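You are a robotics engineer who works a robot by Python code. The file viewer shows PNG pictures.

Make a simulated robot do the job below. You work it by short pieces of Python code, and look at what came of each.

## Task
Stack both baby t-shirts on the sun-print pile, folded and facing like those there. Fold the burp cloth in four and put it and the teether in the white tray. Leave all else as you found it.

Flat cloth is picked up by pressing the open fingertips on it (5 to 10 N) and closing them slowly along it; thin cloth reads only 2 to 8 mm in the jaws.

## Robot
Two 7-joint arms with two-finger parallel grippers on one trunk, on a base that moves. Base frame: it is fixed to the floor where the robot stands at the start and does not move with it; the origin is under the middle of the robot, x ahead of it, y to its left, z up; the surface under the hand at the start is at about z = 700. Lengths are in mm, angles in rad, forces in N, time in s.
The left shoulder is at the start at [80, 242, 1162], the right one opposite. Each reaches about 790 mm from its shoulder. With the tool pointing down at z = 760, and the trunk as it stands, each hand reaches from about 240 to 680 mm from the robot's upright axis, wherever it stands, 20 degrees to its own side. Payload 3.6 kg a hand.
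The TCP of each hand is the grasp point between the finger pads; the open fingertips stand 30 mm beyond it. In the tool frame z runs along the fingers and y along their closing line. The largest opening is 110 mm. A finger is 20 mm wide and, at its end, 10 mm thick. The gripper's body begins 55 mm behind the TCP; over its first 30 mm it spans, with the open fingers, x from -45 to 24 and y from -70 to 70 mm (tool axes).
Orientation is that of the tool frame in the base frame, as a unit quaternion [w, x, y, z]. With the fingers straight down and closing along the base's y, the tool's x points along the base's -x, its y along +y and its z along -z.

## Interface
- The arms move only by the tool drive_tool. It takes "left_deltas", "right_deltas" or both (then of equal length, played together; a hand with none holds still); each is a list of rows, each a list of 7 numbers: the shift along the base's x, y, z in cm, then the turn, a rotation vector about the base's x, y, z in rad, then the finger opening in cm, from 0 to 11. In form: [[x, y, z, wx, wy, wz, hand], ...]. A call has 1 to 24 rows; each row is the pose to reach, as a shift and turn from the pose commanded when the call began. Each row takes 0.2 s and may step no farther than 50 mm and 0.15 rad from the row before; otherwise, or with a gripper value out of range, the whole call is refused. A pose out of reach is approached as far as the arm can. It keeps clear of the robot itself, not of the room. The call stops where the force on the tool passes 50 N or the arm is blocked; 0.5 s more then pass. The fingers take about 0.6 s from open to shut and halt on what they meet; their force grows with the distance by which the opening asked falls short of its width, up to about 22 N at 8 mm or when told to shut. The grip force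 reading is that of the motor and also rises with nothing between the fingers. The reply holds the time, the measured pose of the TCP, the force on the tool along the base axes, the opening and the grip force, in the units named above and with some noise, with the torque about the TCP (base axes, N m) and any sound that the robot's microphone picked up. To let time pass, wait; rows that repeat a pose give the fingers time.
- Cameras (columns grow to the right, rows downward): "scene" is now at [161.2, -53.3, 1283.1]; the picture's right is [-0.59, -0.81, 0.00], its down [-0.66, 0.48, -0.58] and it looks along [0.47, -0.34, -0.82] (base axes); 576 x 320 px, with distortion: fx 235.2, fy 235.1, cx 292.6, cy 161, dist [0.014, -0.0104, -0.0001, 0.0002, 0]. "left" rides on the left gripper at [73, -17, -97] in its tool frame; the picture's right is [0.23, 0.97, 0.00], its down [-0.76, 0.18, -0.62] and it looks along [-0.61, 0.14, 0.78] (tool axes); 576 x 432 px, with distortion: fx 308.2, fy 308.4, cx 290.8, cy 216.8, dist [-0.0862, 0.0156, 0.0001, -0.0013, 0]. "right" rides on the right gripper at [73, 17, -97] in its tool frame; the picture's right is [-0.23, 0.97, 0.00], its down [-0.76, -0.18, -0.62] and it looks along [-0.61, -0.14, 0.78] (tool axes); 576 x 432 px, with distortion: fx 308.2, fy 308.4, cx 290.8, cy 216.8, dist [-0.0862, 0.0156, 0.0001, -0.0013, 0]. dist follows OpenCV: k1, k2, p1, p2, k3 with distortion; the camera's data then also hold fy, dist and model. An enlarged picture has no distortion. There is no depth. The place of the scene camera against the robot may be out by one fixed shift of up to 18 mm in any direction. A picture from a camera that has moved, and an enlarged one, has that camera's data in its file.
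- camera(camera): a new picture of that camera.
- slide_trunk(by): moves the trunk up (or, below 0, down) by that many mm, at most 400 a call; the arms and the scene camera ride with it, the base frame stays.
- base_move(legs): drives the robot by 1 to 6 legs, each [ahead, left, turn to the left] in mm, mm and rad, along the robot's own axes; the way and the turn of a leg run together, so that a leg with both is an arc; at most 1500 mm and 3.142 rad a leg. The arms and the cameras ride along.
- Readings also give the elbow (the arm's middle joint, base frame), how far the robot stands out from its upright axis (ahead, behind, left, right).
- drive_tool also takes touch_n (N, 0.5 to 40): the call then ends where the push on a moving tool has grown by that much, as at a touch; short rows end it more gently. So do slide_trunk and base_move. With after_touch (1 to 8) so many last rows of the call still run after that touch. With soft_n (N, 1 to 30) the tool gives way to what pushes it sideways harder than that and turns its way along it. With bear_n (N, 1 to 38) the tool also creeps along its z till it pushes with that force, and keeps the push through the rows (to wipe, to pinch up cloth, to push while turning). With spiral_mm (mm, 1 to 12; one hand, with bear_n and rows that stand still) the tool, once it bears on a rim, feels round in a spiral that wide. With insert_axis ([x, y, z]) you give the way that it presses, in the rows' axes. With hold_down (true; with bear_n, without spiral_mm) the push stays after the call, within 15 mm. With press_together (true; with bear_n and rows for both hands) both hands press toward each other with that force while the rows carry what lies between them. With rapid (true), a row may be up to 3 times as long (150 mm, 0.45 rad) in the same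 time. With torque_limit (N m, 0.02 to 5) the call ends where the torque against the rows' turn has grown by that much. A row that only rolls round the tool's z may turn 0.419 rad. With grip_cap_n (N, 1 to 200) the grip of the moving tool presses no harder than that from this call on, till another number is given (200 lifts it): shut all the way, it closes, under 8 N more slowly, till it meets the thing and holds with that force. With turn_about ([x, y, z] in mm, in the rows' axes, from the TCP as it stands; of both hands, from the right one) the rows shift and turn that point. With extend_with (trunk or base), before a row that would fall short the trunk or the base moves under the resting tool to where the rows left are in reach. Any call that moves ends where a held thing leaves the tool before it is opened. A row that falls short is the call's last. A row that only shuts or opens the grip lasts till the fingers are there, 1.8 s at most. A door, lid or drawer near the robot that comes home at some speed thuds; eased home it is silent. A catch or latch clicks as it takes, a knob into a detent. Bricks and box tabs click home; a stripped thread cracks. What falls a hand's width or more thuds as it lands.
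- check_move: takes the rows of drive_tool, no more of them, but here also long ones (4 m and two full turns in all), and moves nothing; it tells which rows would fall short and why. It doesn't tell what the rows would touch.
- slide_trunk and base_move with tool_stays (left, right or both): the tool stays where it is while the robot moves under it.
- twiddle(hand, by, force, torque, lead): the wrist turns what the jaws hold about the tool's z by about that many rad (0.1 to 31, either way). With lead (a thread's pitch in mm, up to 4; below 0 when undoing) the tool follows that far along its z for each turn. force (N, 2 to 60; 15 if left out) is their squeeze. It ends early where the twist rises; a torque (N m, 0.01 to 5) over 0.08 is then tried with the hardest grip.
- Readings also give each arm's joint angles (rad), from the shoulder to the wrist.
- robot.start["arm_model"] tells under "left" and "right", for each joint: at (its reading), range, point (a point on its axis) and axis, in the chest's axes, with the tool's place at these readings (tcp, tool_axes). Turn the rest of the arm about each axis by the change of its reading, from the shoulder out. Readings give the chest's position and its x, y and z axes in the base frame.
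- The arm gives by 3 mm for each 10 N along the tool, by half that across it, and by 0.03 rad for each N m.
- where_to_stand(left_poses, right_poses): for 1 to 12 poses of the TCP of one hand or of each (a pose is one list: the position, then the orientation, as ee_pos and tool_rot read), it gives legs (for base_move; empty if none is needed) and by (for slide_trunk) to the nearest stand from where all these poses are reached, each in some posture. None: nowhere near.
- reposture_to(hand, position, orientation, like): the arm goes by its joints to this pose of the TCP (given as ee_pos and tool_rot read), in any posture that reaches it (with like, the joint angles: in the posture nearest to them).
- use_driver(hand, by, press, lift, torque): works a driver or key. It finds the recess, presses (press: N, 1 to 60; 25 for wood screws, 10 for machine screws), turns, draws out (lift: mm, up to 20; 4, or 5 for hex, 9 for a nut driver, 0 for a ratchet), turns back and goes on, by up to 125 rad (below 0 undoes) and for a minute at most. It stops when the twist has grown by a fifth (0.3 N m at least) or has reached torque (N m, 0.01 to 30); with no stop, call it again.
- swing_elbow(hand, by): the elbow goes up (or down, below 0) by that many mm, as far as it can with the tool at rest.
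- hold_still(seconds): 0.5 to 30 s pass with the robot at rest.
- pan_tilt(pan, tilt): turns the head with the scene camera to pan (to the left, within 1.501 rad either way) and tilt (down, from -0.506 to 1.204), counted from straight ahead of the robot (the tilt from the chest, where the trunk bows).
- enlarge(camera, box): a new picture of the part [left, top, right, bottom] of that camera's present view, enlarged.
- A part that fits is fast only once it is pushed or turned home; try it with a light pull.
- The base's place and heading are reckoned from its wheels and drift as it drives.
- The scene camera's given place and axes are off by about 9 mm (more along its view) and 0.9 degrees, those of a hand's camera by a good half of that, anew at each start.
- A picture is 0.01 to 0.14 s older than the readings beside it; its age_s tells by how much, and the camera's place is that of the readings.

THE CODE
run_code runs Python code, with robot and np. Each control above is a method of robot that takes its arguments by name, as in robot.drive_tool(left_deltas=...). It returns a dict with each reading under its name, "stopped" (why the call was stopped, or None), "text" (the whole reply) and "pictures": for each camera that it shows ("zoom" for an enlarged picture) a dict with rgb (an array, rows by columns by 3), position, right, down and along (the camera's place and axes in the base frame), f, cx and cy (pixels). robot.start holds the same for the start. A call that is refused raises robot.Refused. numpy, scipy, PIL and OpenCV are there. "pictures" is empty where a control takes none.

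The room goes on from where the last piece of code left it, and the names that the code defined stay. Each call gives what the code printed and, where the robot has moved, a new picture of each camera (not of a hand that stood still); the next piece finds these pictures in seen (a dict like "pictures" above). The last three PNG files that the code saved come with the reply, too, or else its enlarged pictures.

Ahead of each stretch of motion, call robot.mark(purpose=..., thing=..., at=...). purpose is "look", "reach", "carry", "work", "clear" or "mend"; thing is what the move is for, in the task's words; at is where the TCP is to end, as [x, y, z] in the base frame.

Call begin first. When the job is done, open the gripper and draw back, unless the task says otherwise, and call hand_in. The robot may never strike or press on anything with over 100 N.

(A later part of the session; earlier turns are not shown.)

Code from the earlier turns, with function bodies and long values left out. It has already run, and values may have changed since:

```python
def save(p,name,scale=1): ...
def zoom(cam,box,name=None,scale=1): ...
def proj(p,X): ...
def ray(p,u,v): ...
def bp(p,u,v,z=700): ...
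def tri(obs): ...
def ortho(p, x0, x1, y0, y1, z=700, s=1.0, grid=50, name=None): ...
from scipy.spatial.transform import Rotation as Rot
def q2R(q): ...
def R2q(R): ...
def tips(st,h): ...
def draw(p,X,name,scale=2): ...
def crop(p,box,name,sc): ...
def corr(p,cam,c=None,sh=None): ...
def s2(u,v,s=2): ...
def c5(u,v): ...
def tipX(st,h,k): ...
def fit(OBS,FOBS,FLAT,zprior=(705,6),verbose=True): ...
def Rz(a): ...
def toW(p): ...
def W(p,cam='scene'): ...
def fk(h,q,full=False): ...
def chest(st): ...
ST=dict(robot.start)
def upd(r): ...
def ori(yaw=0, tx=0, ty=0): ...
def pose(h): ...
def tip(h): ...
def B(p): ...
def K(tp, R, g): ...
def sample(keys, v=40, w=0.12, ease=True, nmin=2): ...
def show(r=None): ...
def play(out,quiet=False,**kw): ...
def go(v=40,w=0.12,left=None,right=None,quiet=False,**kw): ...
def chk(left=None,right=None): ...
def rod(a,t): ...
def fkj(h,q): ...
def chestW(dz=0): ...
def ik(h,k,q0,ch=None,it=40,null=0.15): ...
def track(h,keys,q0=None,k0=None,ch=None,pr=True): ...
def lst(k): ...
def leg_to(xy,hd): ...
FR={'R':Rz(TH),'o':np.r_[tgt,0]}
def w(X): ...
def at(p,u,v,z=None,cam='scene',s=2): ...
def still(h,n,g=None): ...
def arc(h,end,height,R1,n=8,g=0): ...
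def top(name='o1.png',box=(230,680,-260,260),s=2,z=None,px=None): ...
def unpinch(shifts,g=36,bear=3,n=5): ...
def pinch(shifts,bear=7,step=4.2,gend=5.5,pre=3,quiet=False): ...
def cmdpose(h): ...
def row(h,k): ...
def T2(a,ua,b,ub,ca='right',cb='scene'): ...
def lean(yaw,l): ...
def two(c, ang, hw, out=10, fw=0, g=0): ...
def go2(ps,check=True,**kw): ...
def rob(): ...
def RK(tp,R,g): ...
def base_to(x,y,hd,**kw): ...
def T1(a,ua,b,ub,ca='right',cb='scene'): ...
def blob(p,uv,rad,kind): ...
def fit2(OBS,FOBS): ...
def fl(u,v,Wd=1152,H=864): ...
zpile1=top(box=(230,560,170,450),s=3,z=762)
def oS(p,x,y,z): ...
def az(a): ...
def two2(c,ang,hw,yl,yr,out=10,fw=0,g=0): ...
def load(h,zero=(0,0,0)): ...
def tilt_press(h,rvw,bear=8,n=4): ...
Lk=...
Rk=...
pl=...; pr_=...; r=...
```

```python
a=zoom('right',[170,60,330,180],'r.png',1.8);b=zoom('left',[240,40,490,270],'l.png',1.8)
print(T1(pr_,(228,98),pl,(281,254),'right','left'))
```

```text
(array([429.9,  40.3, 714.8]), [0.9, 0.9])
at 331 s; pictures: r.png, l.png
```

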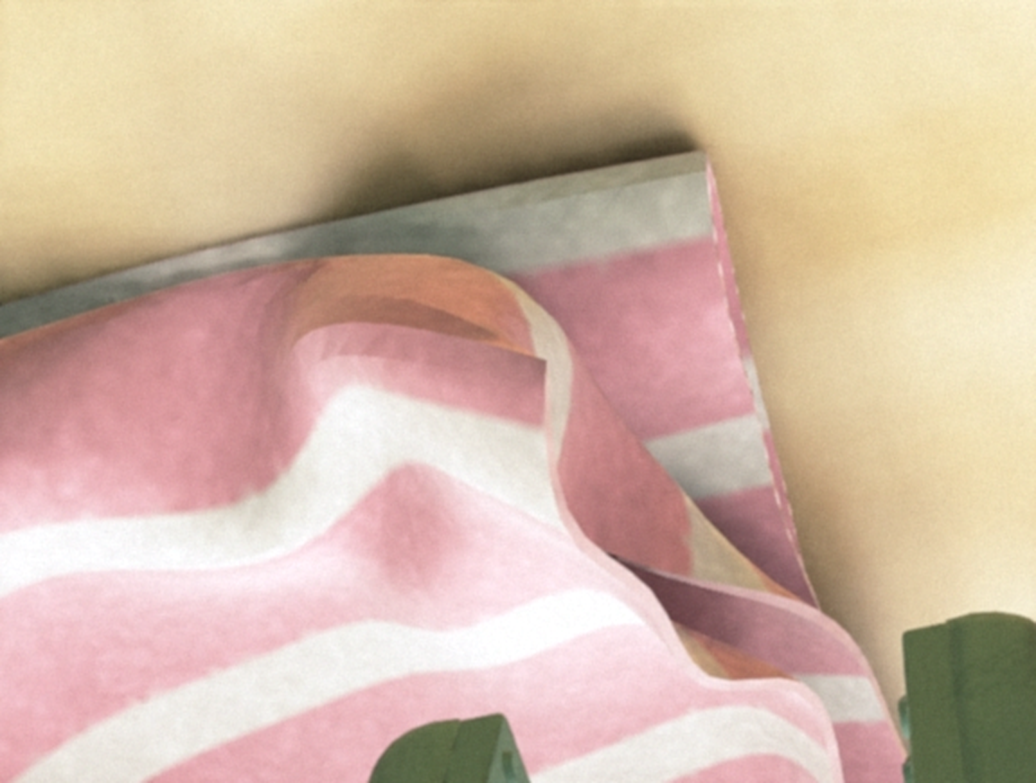

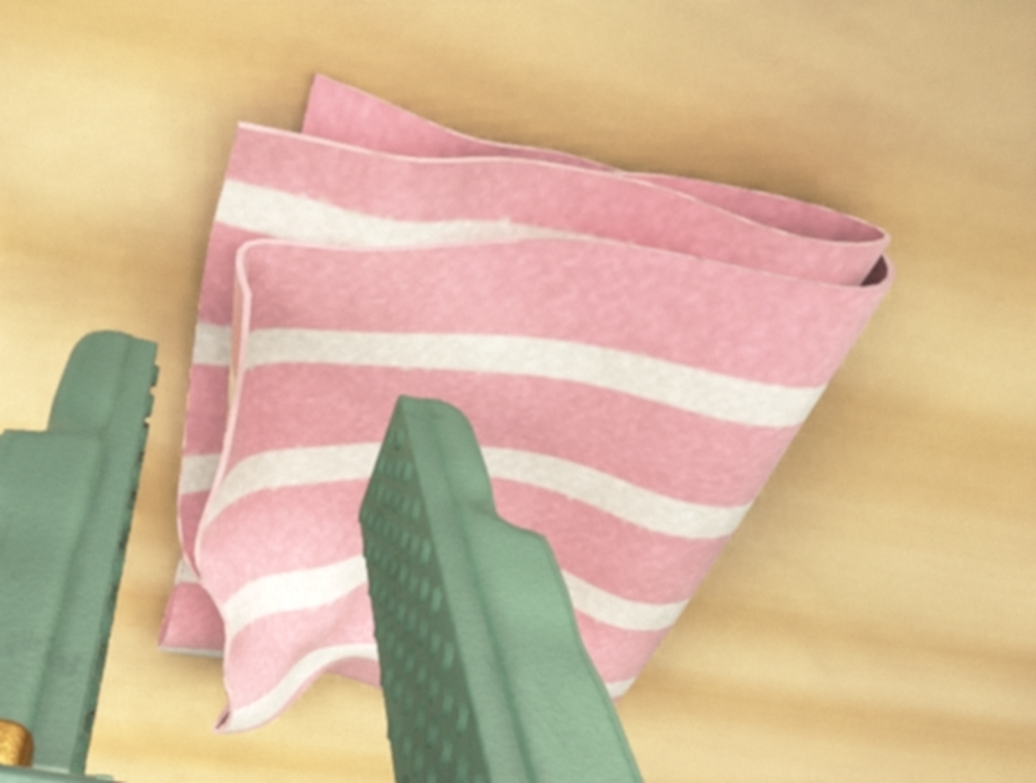

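```python
k=2/1.8
print(T2(a,(547*k,358*k),b,(222*k,726*k),'right','left'))
RL=lean(-180,[6,0]);RR=lean(0,[-12,0])
Lk=[K((545,28,742),RL,8),K((541,38,719),RL,6),K((540,52,710),RL,6),K((540,66,708.5),RL,6),K((542,62,735),RL,10),K((548,10,752),RL,28),K((549,-36,742),RL,36)]
Rk=[K((449,20,746),RR,8),K((447,30,724),RR,6),K((446,45,714),RR,6),K((446,59,712),RR,6),K((448,56,738),RR,10),K((454,8,754),RR,28),K((455,-36,742),RR,36)]
r=chk(Lk,Rk)
if 'every row' in r['text']:
    robot.mark(purpose='work',thing='burp cloth',at=list(B([543,66,738])))
    r=go(v=18,left=Lk[:4],right=Rk[:4],quiet=True)
    robot.mark(purpose='reach',thing='burp cloth',at=list(B([552,-36,772])))
    r=go(v=26,left=Lk[4:],right=Rk[4:])
    pl=robot.camera(camera='left')['pictures']['left'];pr_=robot.camera(camera='right')['pictures']['right']
    ortho(W(pl,'left'),400,610,-110,100,z=708,s=4,name='o2.png')
    ortho(W(pr_,'right'),390,600,-110,100,z=708,s=4,name='o3.png')
```

```text
(array([438.8,  47.6, 721.9]), [3.0, 3.0])
every row is in reach
left tip [548.7 -36.2 741.8] z [-0.11  0.   -0.99] gap 36.2 grip 0.0 F [-0.   0.4  0.3] q [ 1.02  0.18 -1.19  1.38  1.62 -2.06 -1.4 ]
right tip [454.3 -35.9 742. ] z [ 0.21  0.01 -0.98] gap 34.2 grip 0.1 F [0.  0.5 0.2] q [ 1.08  0.15 -1.62  1.81  1.32 -1.95  2.3 ]
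t 334.3 stopped None
["left joints allow a turn about the tool's z of: [1.571, -4.363]", "right joints allow a turn about the tool's z of: [1.222, -5.411]"]
at 334 s; pictures: scene, right, left, o2.png, o3.png
```

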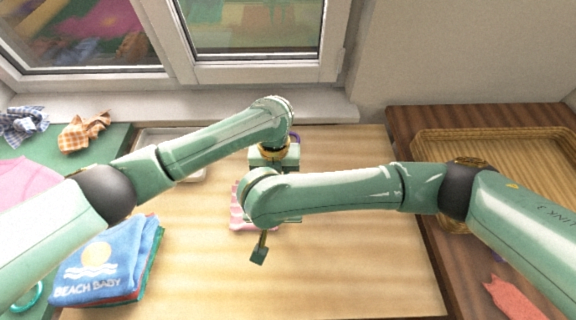

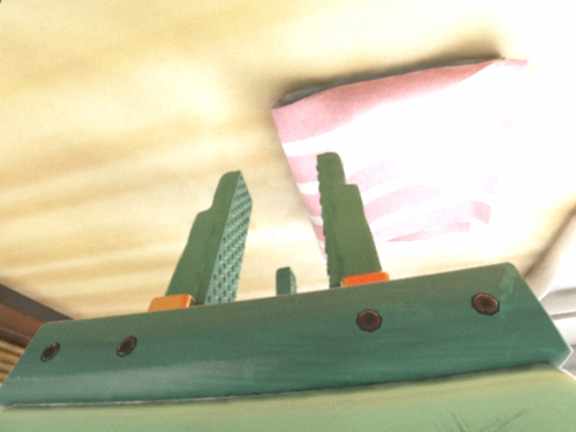

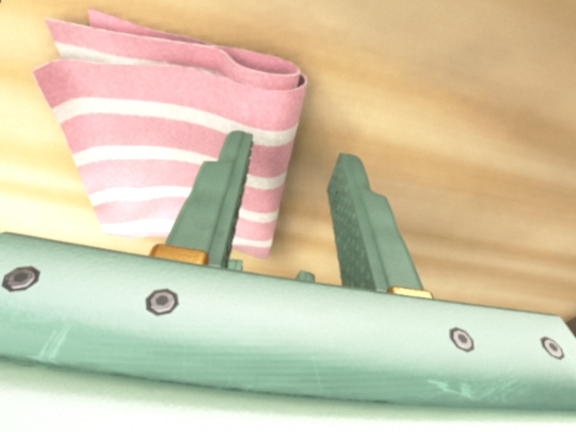

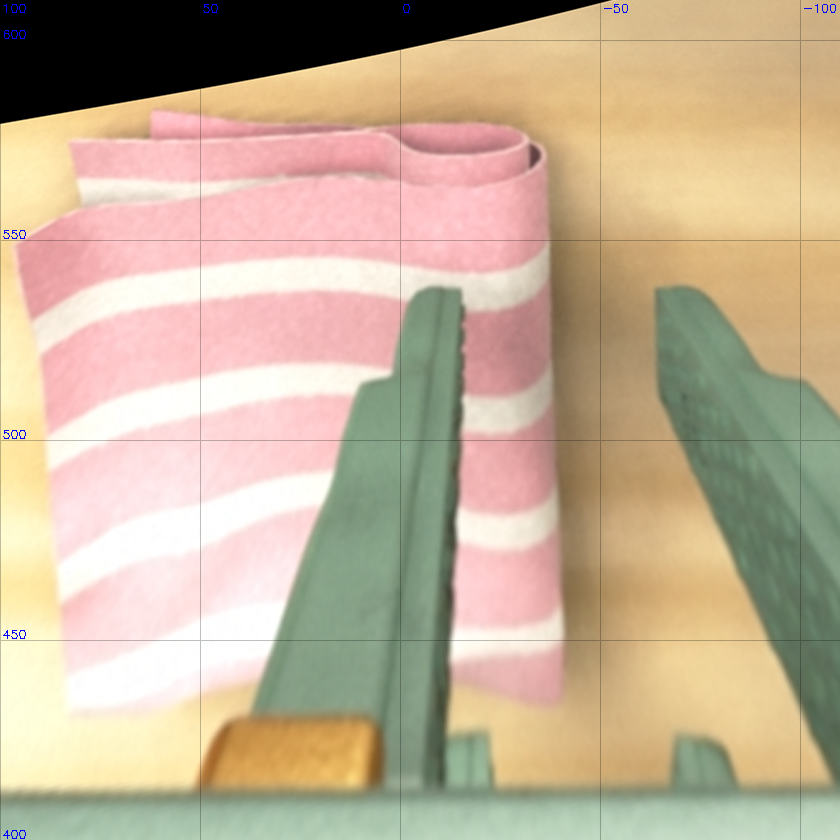

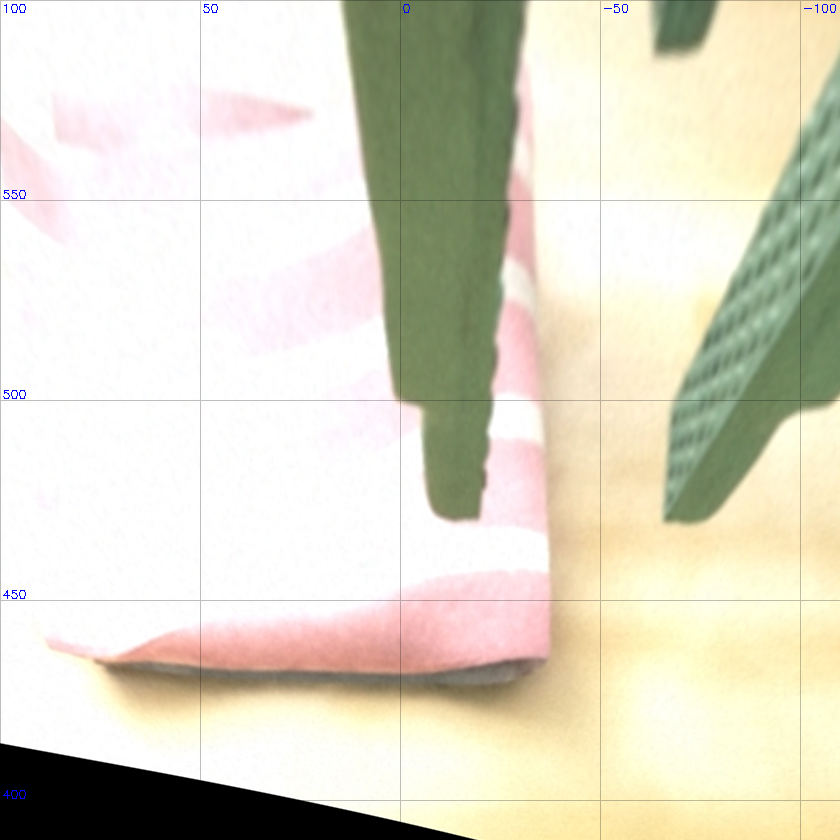

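```python
RL=lean(-180,[3,0]);RR=lean(0,[-9,0])
Lk=[K((548,-27,730),RL,56),K((547,-26,710),RL,56)];Rk=[K((456,-29,731),RR,45),K((457,-28,712),RR,45)]
Lk2=[K((547,-38,709.5),RL,32)];Rk2=[K((457,-34,711.5),RR,33)]
r=chk(Lk+Lk2,Rk+Rk2)
if 'every row' in r['text']:
    robot.mark(purpose='mend',thing='burp cloth',at=list(B([548,-38,740])))
    r=go(v=16,left=Lk,right=Rk,quiet=True)
    r=go(v=3.2,left=Lk2,right=Rk2)
    pl=robot.camera(camera='left')['pictures']['left'];pr_=robot.camera(camera='right')['pictures']['right']
    ortho(W(pl,'left'),400,610,-110,100,z=706,s=4,name='o2.png')
    ortho(W(pr_,'right'),390,600,-110,100,z=706,s=4,name='o3.png')
```

```text
every row is in reach
left tip [546.3 -38.3 710.2] z [-0.05  0.   -1.  ] gap 32.2 grip 0.1 F [0.1 0.7 0.4] q [ 0.96  0.17 -1.21  1.36  1.46 -1.95 -1.46]
right tip [456.6 -33.1 711. ] z [ 0.15 -0.   -0.99] gap 34.8 grip 0.1 F [0.3 0.2 0.3] q [ 1.03  0.13 -1.61  1.68  1.3  -1.86  2.18]
t 336.7 stopped None
["left joints allow a turn about the tool's z of: [1.396, -4.538]", "right joints allow a turn about the tool's z of: [1.222, -2.967]"]
at 337 s; pictures: scene, right, left, o2.png, o3.png
```

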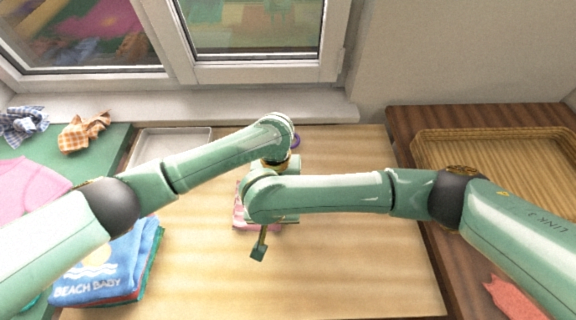

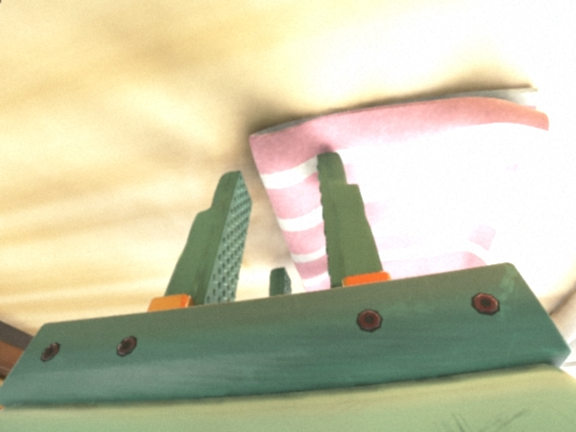

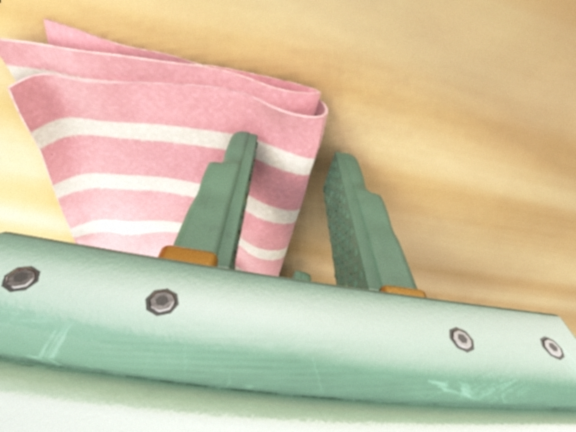

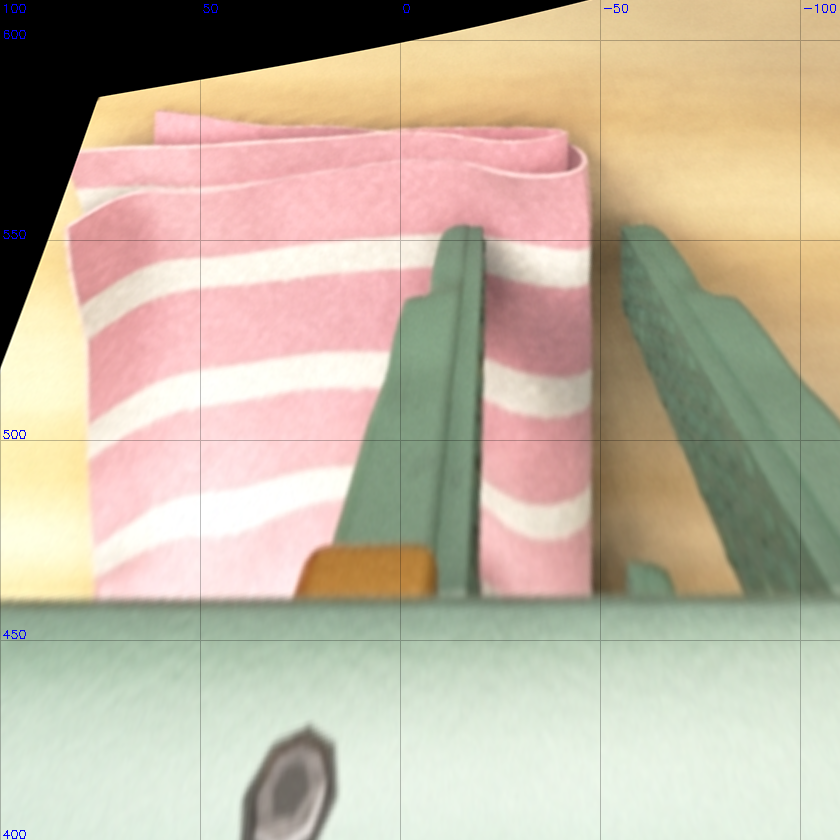

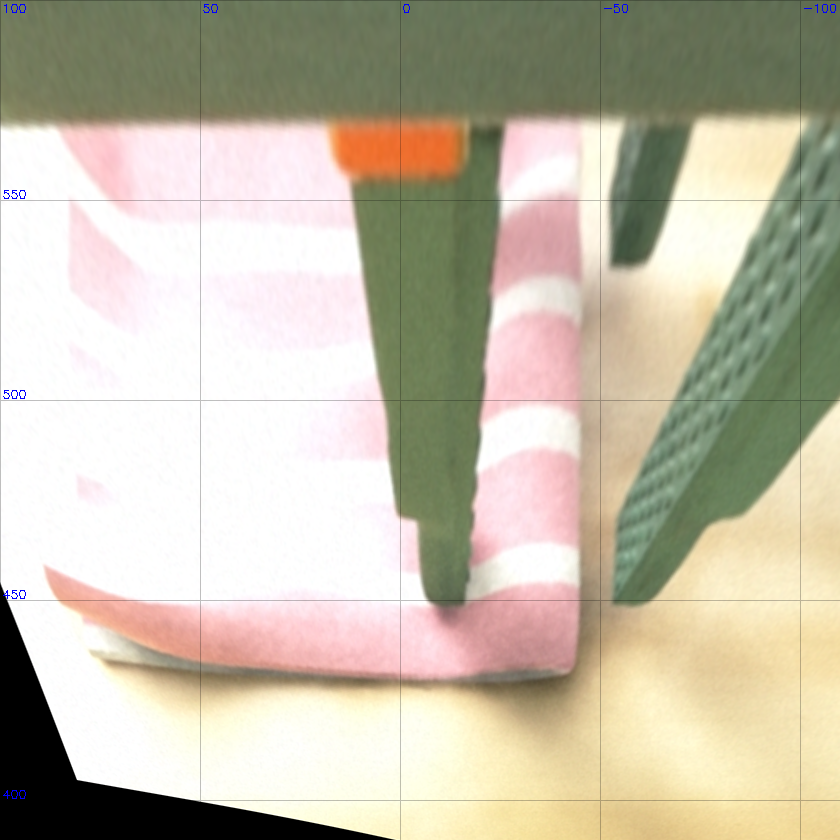

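```python
robot.mark(purpose='reach',thing='burp cloth',at=list(B([548,-25,734])))
r=go(v=10,left=[K((547,-38,706),lean(-180,[2,-4]),32)],right=[K((457,-33,708),lean(0,[-8,-4]),34)],quiet=True)
r=pinch({'left':[0,1,0],'right':[0,1,0]},bear=6,step=3.8,gend=8,pre=2)
a=zoom('right',[190,60,390,210],'r.png',1.5);b=zoom('left',[200,50,400,200],'l.png',1.5)
```

```text
left tip [547.  -25.3 706.5] z [-0.03  0.06 -1.  ] gap 9.6 grip 20.0 F [-2.  -0.6  6.7] q [ 0.96  0.18 -1.23  1.37  1.45 -1.98 -1.42]
right tip [458.5 -18.  707. ] z [ 0.14  0.07 -0.99] gap 5.6 grip 15.5 F [ 1.9 -1.7  5.4] q [ 1.01  0.13 -1.58  1.66  1.24 -1.76  2.11]
t 340.1 stopped None
["left joints allow a turn about the tool's z of: [1.571, -4.538]", "right joints allow a turn about the tool's z of: [1.396, -2.967]"]
at 340 s; pictures: scene, right, left, r.png, l.png
```

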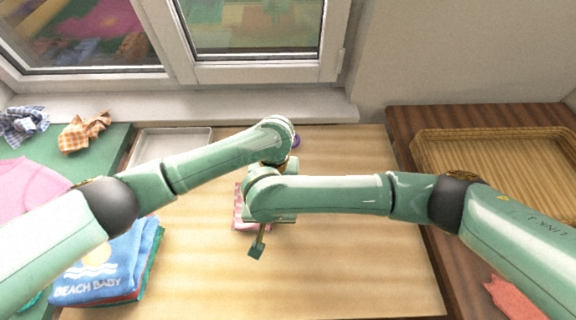

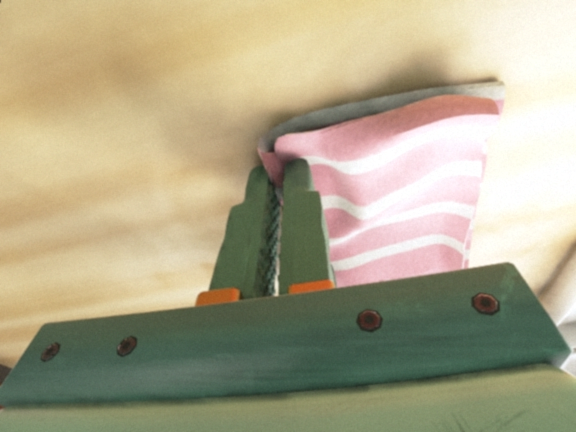

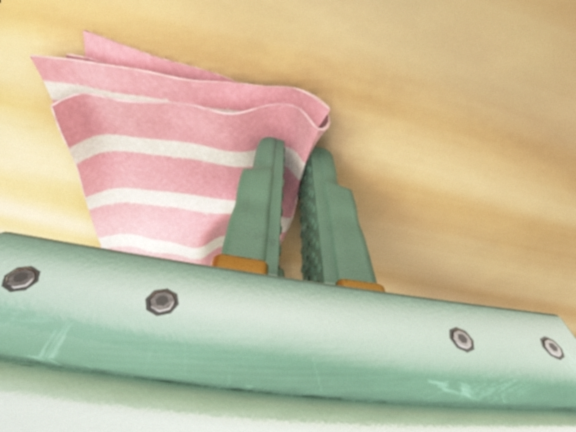

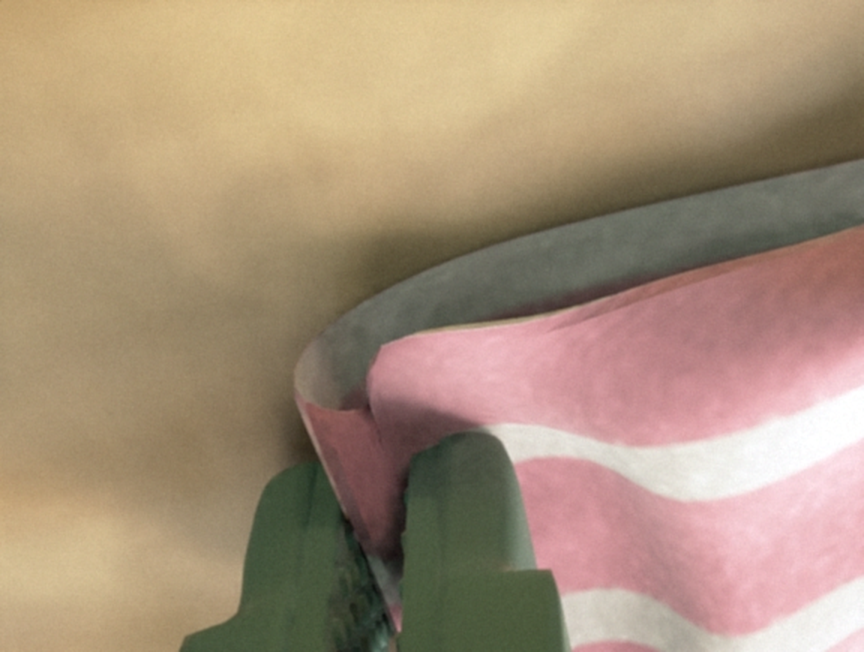

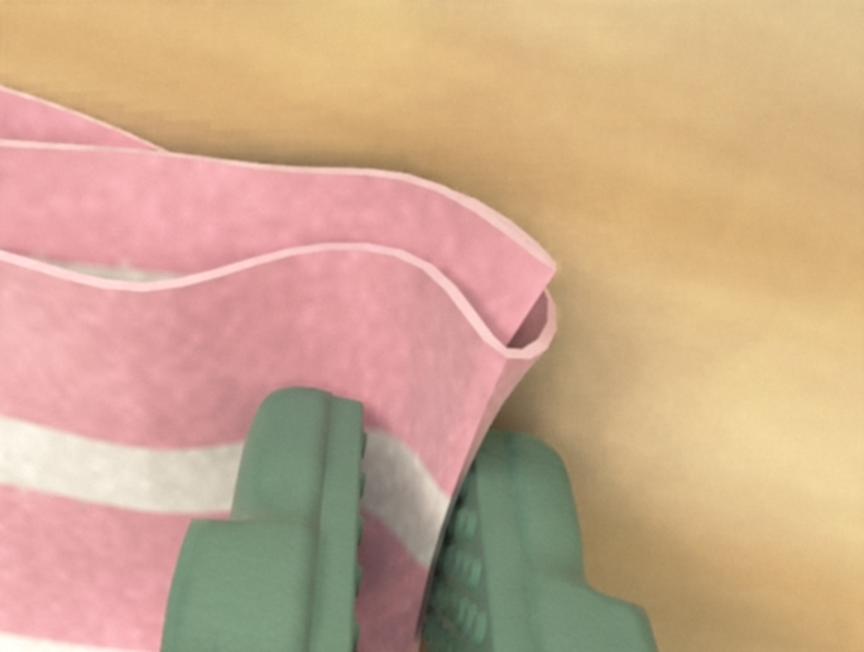

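```python
for uv in [(548,600),(600,635),(88,330)]: print('foot',at(zpile1,*uv,z=0))
print(r['text'][:1500])
ps=[two((502,-14,745),-90,44.5,6,0),two((505,20,805),-80,44.5,9,-3),two((520,30,850),-45,44.5,10,-12),two((545,20,862),-10,44.5,10,-20)]
print(ps[0][0][0],ps[0][1][0])
Lk=[p[0] for p in ps];Rk=[p[1] for p in ps];r=chk(Lk,Rk)
```

```text
foot [322.5 440.6   0. ]
foot [320.1 364.1   0. ]
foot [ 304.3 1208.6    0. ]
time: 340.1
left_ee_pos: [409.2, -141.1, 736.4]
left_tool_rot: [-0.034, 0.986, -0.164, -0.009]
left_wrist_force: [-2.1, 0.1, 6.7]
left_ft_torque: [0.02, 0.01, 0.01]
left_finger_gap: 9.6
left_grasp_force: 20.0
left_joint angles: [0.965, 0.175, -1.234, 1.367, 1.447, -1.983, -1.424]
left_elbow: [340.1, 125.1, 951.9]
right_ee_pos: [322.9, -104.0, 736.6]
right_tool_rot: [0.077, 0.166, 0.983, 0.024]
right_wrist_force: [1.2, -2.2, 5.4]
right_ft_torque: [-0.04, -0.04, -0.01]
right_finger_gap: 5.6
right_grasp_force: 15.5
right_joint angles: [1.007, 0.133, -1.583, 1.663, 1.239, -1.758, 2.107]
right_elbow: [173.0, -369.9, 954.0]
left joints allow a turn about the tool's z of: [1.571, -4.538]
right joints allow a turn about the tool's z of: [1.396, -2.967]
trunk travel left (down, up): [-279.0, 484.0]
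robot x, y, heading: [-37.8, -29.9, -0.33]
stands out: [560.0, 290.0, 340.0, 310.0]
chest position: [16.4, -48.3, 1166.3]
chest axes: [[0.9329, -0.3194, -0.1663], [0.3239, 0.9461, 0.0002], [0.1573, -0.054, 0.9861]]
head pan, tilt: [0.0, 0.979]
[549.636 -14.    774.836] [454.364 -14.    774.836]
every row is in reach
at 340 s; pictures: scene
```

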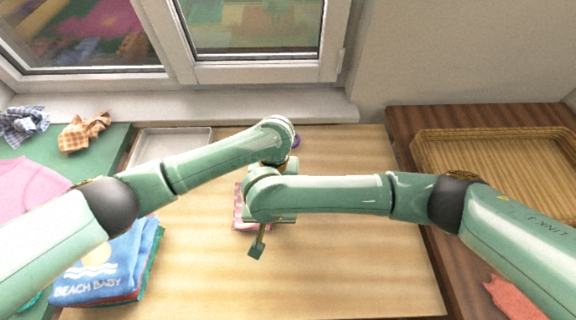

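```python
robot.mark(purpose='carry',thing='burp cloth',at=list(B([535,20,890])))
r=go2(ps,check=False,v=26,w=0.12)
zs=zoom('scene',[200,90,340,230],'s.png',1.6)
```

```text
left tip [552.2  61.9 861.7] z [ 0.3  -0.24 -0.92] gap 3.8 grip 21.9 F [-0.9 -8.8 -0.1] q [ 0.96  0.73 -1.    2.14  1.47 -1.81 -0.02]
right tip [536.  -20.5 862.9] z [ 0.36  0.12 -0.92] gap 4.8 grip 14.3 F [0.8 9.  0. ] q [ 1.26  0.17 -1.42  1.88  1.44 -2.03  0.86]
t 343.9 stopped None
["left joints allow a turn about the tool's z of: [2.967, -2.967]", "right joints allow a turn about the tool's z of: [2.618, -3.84]"]
at 344 s; pictures: scene, right, left, s.png
```

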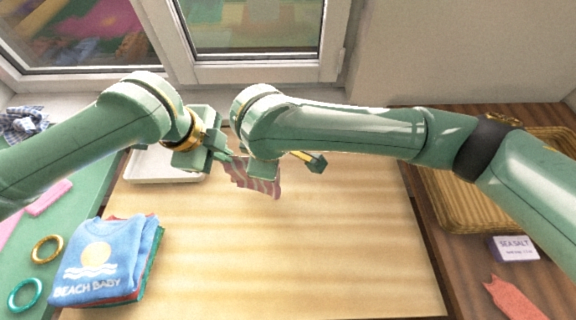

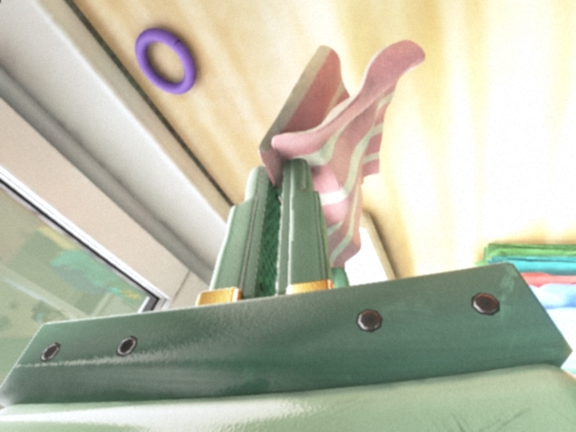

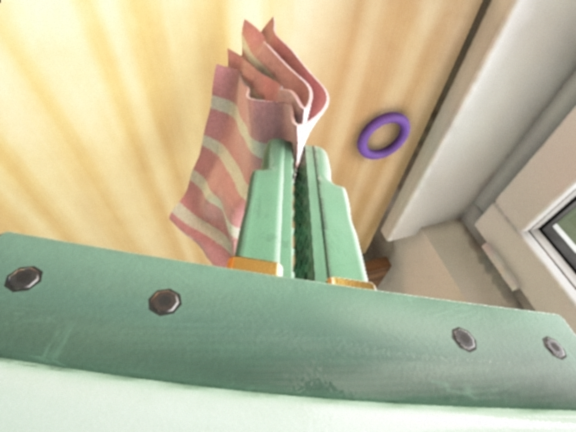

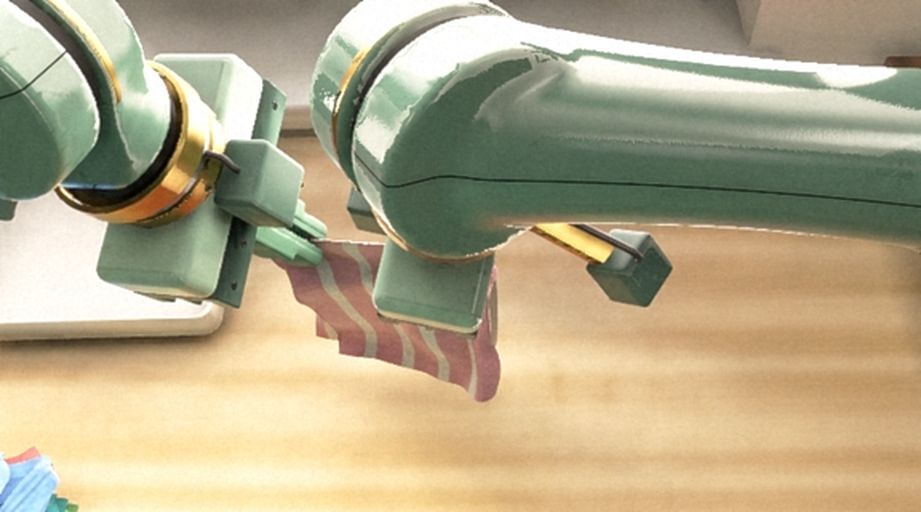

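```python
ps=[two((640,10,872),-8,40.5,10.5,-24)]
robot.mark(purpose='carry',thing='burp cloth',at=list(B([570,274,900])))
r=go2(ps,v=30)
r=base_to(45,120,8)
ztray=top(box=(540,820,120,420),s=3,z=735)
save(ztray,'s.png',2)
```

```text
left tip [645.6  50.5 871.5] z [ 0.38 -0.23 -0.9 ] gap 3.6 grip 22.0 F [-0.5 -3.   0. ] q [ 1.04  0.56 -0.96  1.82  1.39 -1.75 -0.2 ]
right tip [634.8 -31.  871. ] z [ 0.43  0.11 -0.9 ] gap 4.8 grip 14.1 F [-0.1  3.3  0.3] q [ 1.3   0.16 -1.33  1.59  1.31 -1.83  0.47]
t 345.4 stopped None
["left joints allow a turn about the tool's z of: [2.793, -3.665]", "right joints allow a turn about the tool's z of: [2.967, -3.491]"]
[-30.7  190.46   0.14]
left tip [581.  312.4 871.6] z [ 0.4  -0.17 -0.9 ] gap 3.6 grip 21.7 F [ 0.1 -3.   0.3] q [ 1.04  0.56 -0.96  1.82  1.39 -1.75 -0.2 ]
right tip [581.4 230.1 871. ] z [ 0.41  0.17 -0.9 ] gap 4.8 grip 13.6 F [-0.2  3.4  0.4] q [ 1.29  0.16 -1.33  1.6   1.3  -1.83  0.47]
t 347.2 stopped None
(array([ 44.205, 119.323,   0.   ]), np.float64(8.228393451540525))
at 347 s; pictures: scene, right, left, o1.png, s.png
```

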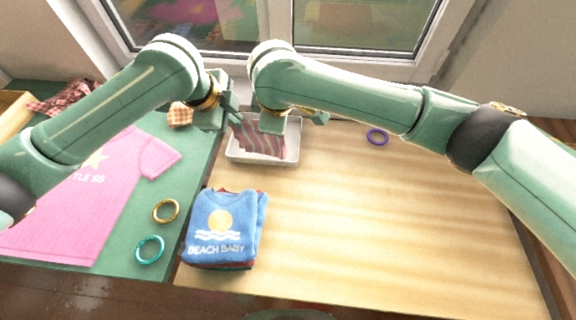

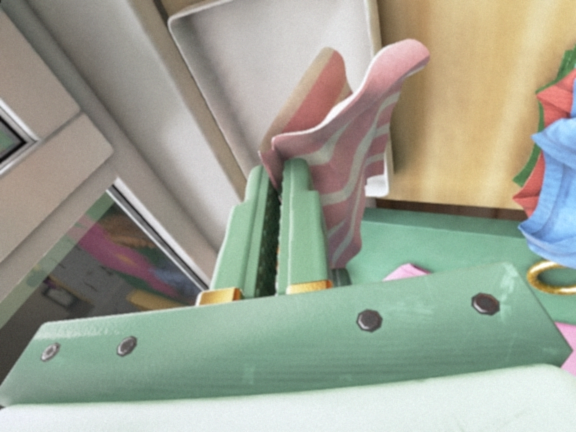

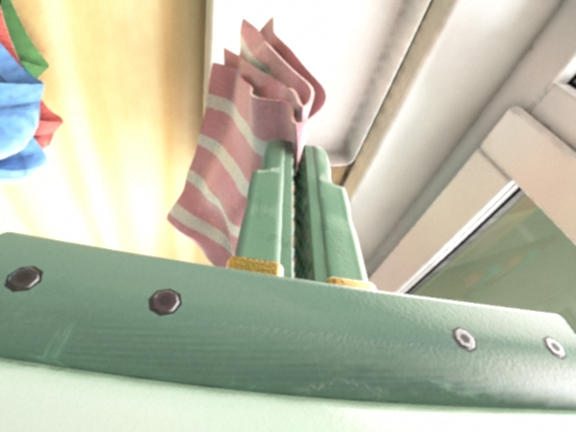

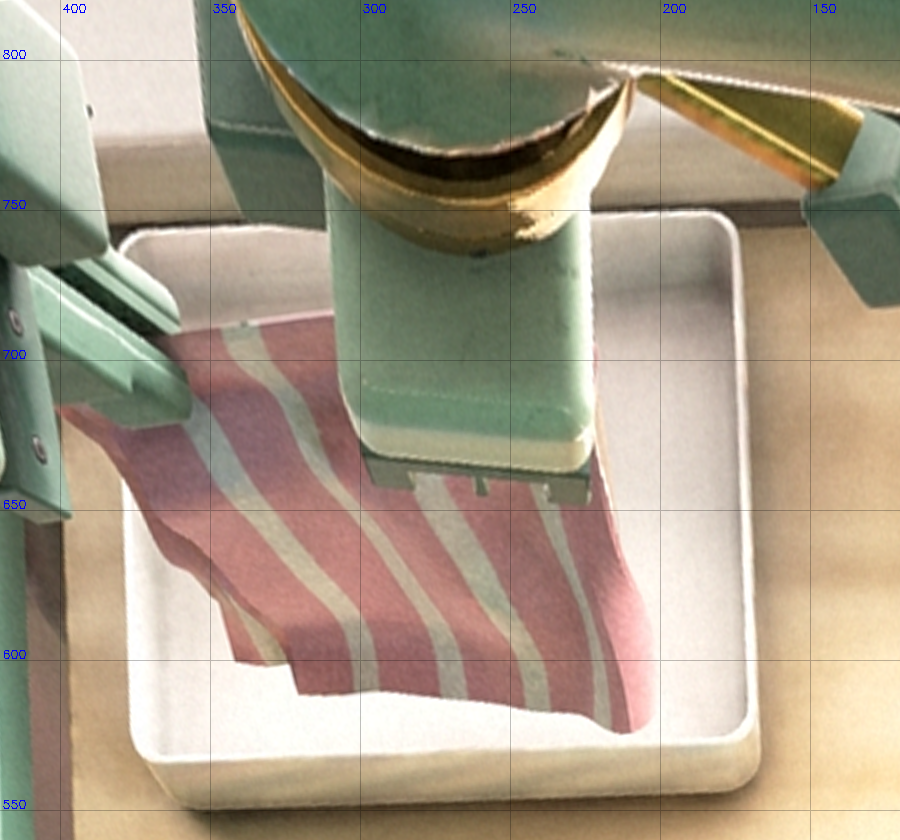

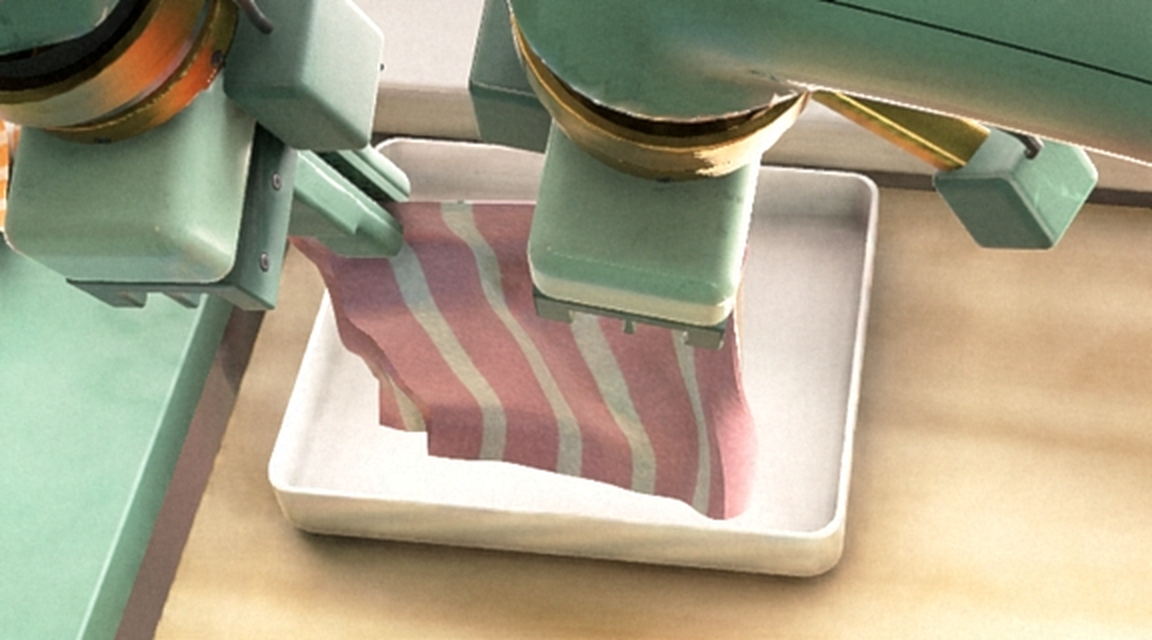

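```python
sc=seen['scene'];rc=seen['right'];lc=seen['left']
def hit(p,cam,u,v,ax,val):
    P=W(p,cam);d=ray(P,u,v);return (P['position']+d*(val-P['position'][ax])/d[ax]).round(0)
print('L4',T1(lc,(215,65),ztray,s2(430,457),'left','scene'),'L3',T1(lc,(229,50),ztray,s2(380,425),'left','scene'))
print('near-half right corner',T1(rc,(415,45),ztray,s2(735,517),'right','scene'),T1(lc,(168,216),ztray,s2(725,517),'left','scene'))
for uv in [(246,20),(272,17),(326,97)]: print(uv,[hit(lc,'left',*uv,1,y) for y in (335,345)])
for uv in [(328,47),(262,140)]: print(uv,[hit(rc,'right',*uv,1,y) for y in (200,210)])
print('rim FR',T1(rc,(169,20),ztray,s2(872,180),'right','scene'),'rim NL',T1(rc,(388,196),ztray,s2(274,485),'right','scene'),'rim FRl',T1(lc,(352,163),ztray,s2(872,180),'left','scene'))
a=zoom('right',[220,10,460,290],'r.png',1.8);b=zoom('left',[140,0,380,280],'l.png',1.8)
```

```text
L4 (array([566.3, 307.4, 769.4]), [1.8, 1.8]) L3 (array([569.7, 323. , 781.5]), [2.8, 2.8])
near-half right corner (array([529.4, 197.7, 809.5]), [1.9, 1.9]) (array([533.4, 200.5, 800.3]), [0.4, 0.4])
(246, 20) [array([584., 335., 770.]), array([573., 345., 802.])]
(272, 17) [array([604., 335., 757.]), array([591., 345., 791.])]
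(326, 97) [array([597., 335., 854.]), array([584., 345., 872.])]
(328, 47) [array([575., 200., 801.]), array([585., 210., 775.])]
(262, 140) [array([576., 200., 880.]), array([586., 210., 867.])]
rim FR (array([688.3, 173.2, 789.7]), [4.2, 4.2]) rim NL (array([560.7, 367.1, 747.8]), [1.1, 1.1]) rim FRl (array([756.1, 177.8, 727.7]), [1.3, 1.3])
at 349 s; pictures: r.png, l.png
```

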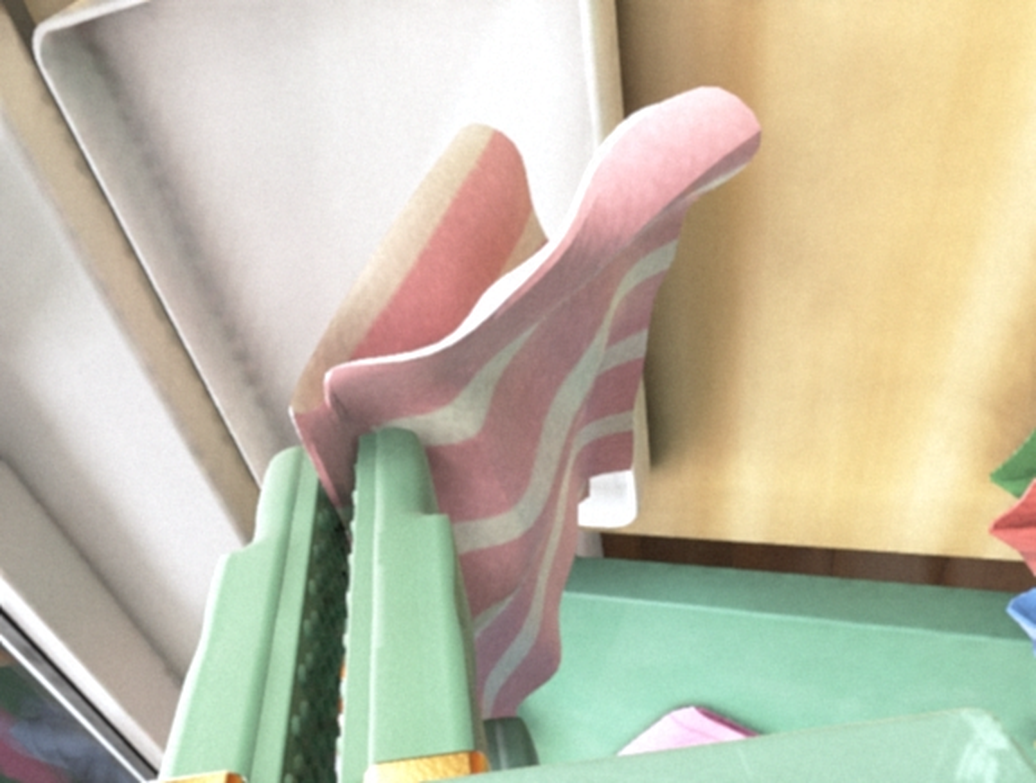

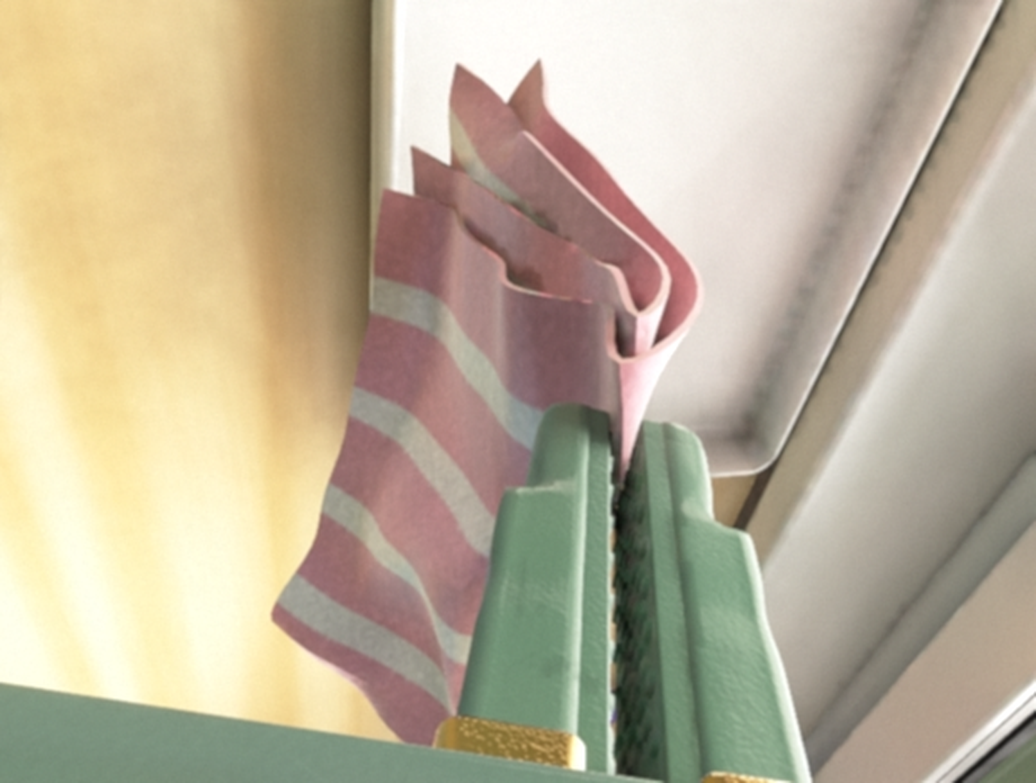

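```python
yc=292;hw=40
ps=[two((562,282,845),1,hw,10.5,-20),two((553,290,818),1.5,hw,10.5,-16),two((590,yc,795),1.5,hw,10.5,-14),two((640,yc,765),1.5,hw,10.5,-14),two((682,yc,736),1.5,hw,10.5,-14),two((700,yc,720),1.5,hw,10.5,-14),two((716,yc,728),1.5,hw,10.5,-18,16)]
r=chk([p[0] for p in ps],[p[1] for p in ps])
def P7(k):
    q=Rot.from_matrix(FR['R']@k[1]).as_quat();return [*map(float,B(k[0])),float(q[3]),*map(float,q[:3])]
r=robot.where_to_stand(left_poses=[P7(p[0]) for p in ps],right_poses=[P7(p[1]) for p in ps]);print(r['text'])
```

```text
right hand would fall short: row 5, 6, 7 (row 5: the arm is stretched; short by 12.0 mm and 0.0 rad; the last pose is in reach with the trunk moved by -150.0 mm; with extend_with the robot looks for a place from which the rows are in reach)
legs: [[0.0, 75.0, 0.0]]
by: -200.0
at 349 s; pictures: scene
```

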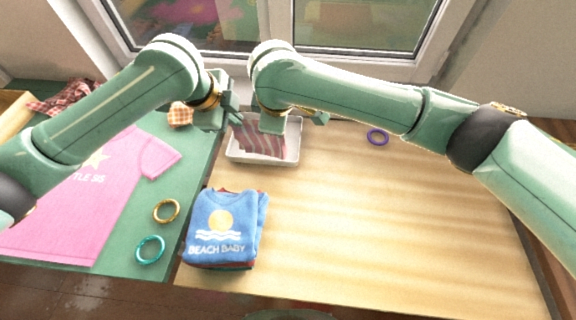

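```python
robot.mark(purpose='carry',thing='burp cloth',at=list(B([690,292,748])))
r=upd(robot.slide_trunk(by=-150,tool_stays='both'));show(r)
print('elbows',w(ST['left_elbow']).round(0),w(ST['right_elbow']).round(0),'chest',w(ST['chest position']).round(0) if 'chest position' in ST else None)
r=chk([p[0] for p in ps],[p[1] for p in ps])
```

```text
left tip [580.4 313.4 872.6] z [ 0.4  -0.18 -0.9 ] gap 3.6 grip 22.3 F [-0.1 -0.8  0.3] q [ 1.57  0.65 -0.95  2.1   1.93 -2.13  0.27]
right tip [580.7 231.4 872.3] z [ 0.41  0.17 -0.9 ] gap 4.8 grip 15.1 F [-0.1  0.9  0.3] q [ 1.78  0.16 -1.25  1.86  1.87 -2.24  0.91]
t 351.5 stopped None
elbows [375. 582. 937.] [527. -80. 980.] chest [ 163.  137. 1018.]
every row is in reach
at 351 s; pictures: scene
```

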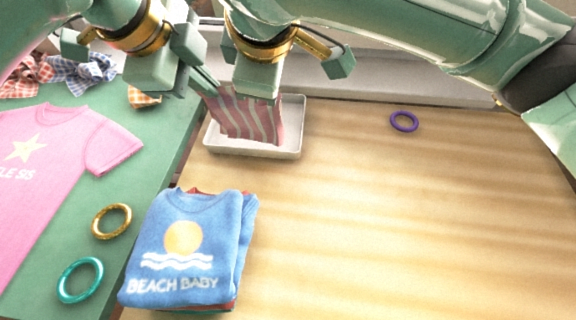

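```python
zt2=top(box=(540,820,120,420),s=3,z=735)
save(zt2,'s.png',2)
```

```text
at 352 s; pictures: o1.png, s.png
```

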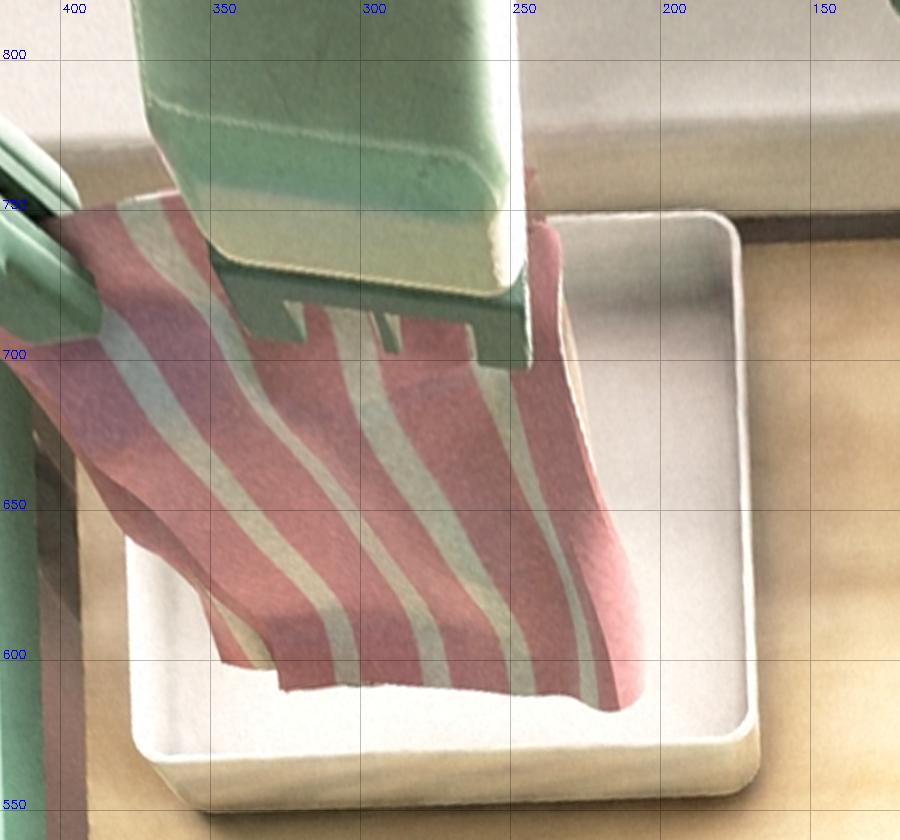

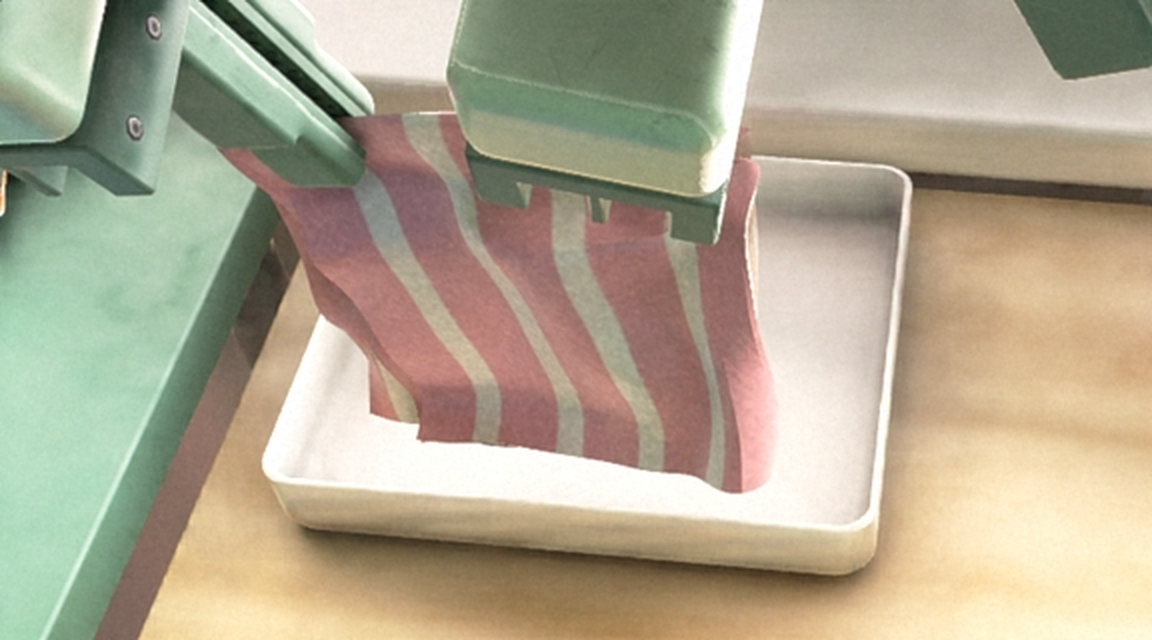

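```python
yc=290;hw=40.3
ps=[two((562,281,845),1,hw,10.5,-20),two((553,288,818),1.5,hw,10.5,-16),two((590,yc,795),1.5,hw,10.5,-14),two((640,yc,765),1.5,hw,10.5,-13),two((682,yc,736),1.5,hw,10.5,-12),two((701,yc,720),1.5,hw,10.5,-12)]
r=go2(ps,v=20)
print('elbows',w(ST['left_elbow']).round(0),w(ST['right_elbow']).round(0))
zt3=top(box=(540,820,120,420),s=3,z=712)
save(zt3,'s.png',2)
```

```text
left tip [700.4 329.5 719.1] z [ 0.21 -0.17 -0.96] gap 3.6 grip 21.9 F [-0.3 -0.6  1. ] q [ 1.39  0.35 -0.91  1.31  1.59 -1.9  -0.36]
right tip [702.3 249.  719.2] z [ 0.2   0.18 -0.96] gap 4.8 grip 14.1 F [-0.1  1.1  0.3] q [ 1.5  -0.   -1.1   1.09  1.44 -1.8   0.04]
t 355.4 stopped None
["left joints allow a turn about the tool's z of: [2.618, -3.316]", "right joints allow a turn about the tool's z of: [2.967, -2.967]"]
elbows [403. 500. 873.] [500. -32. 895.]
at 355 s; pictures: scene, right, left, o1.png, s.png
```

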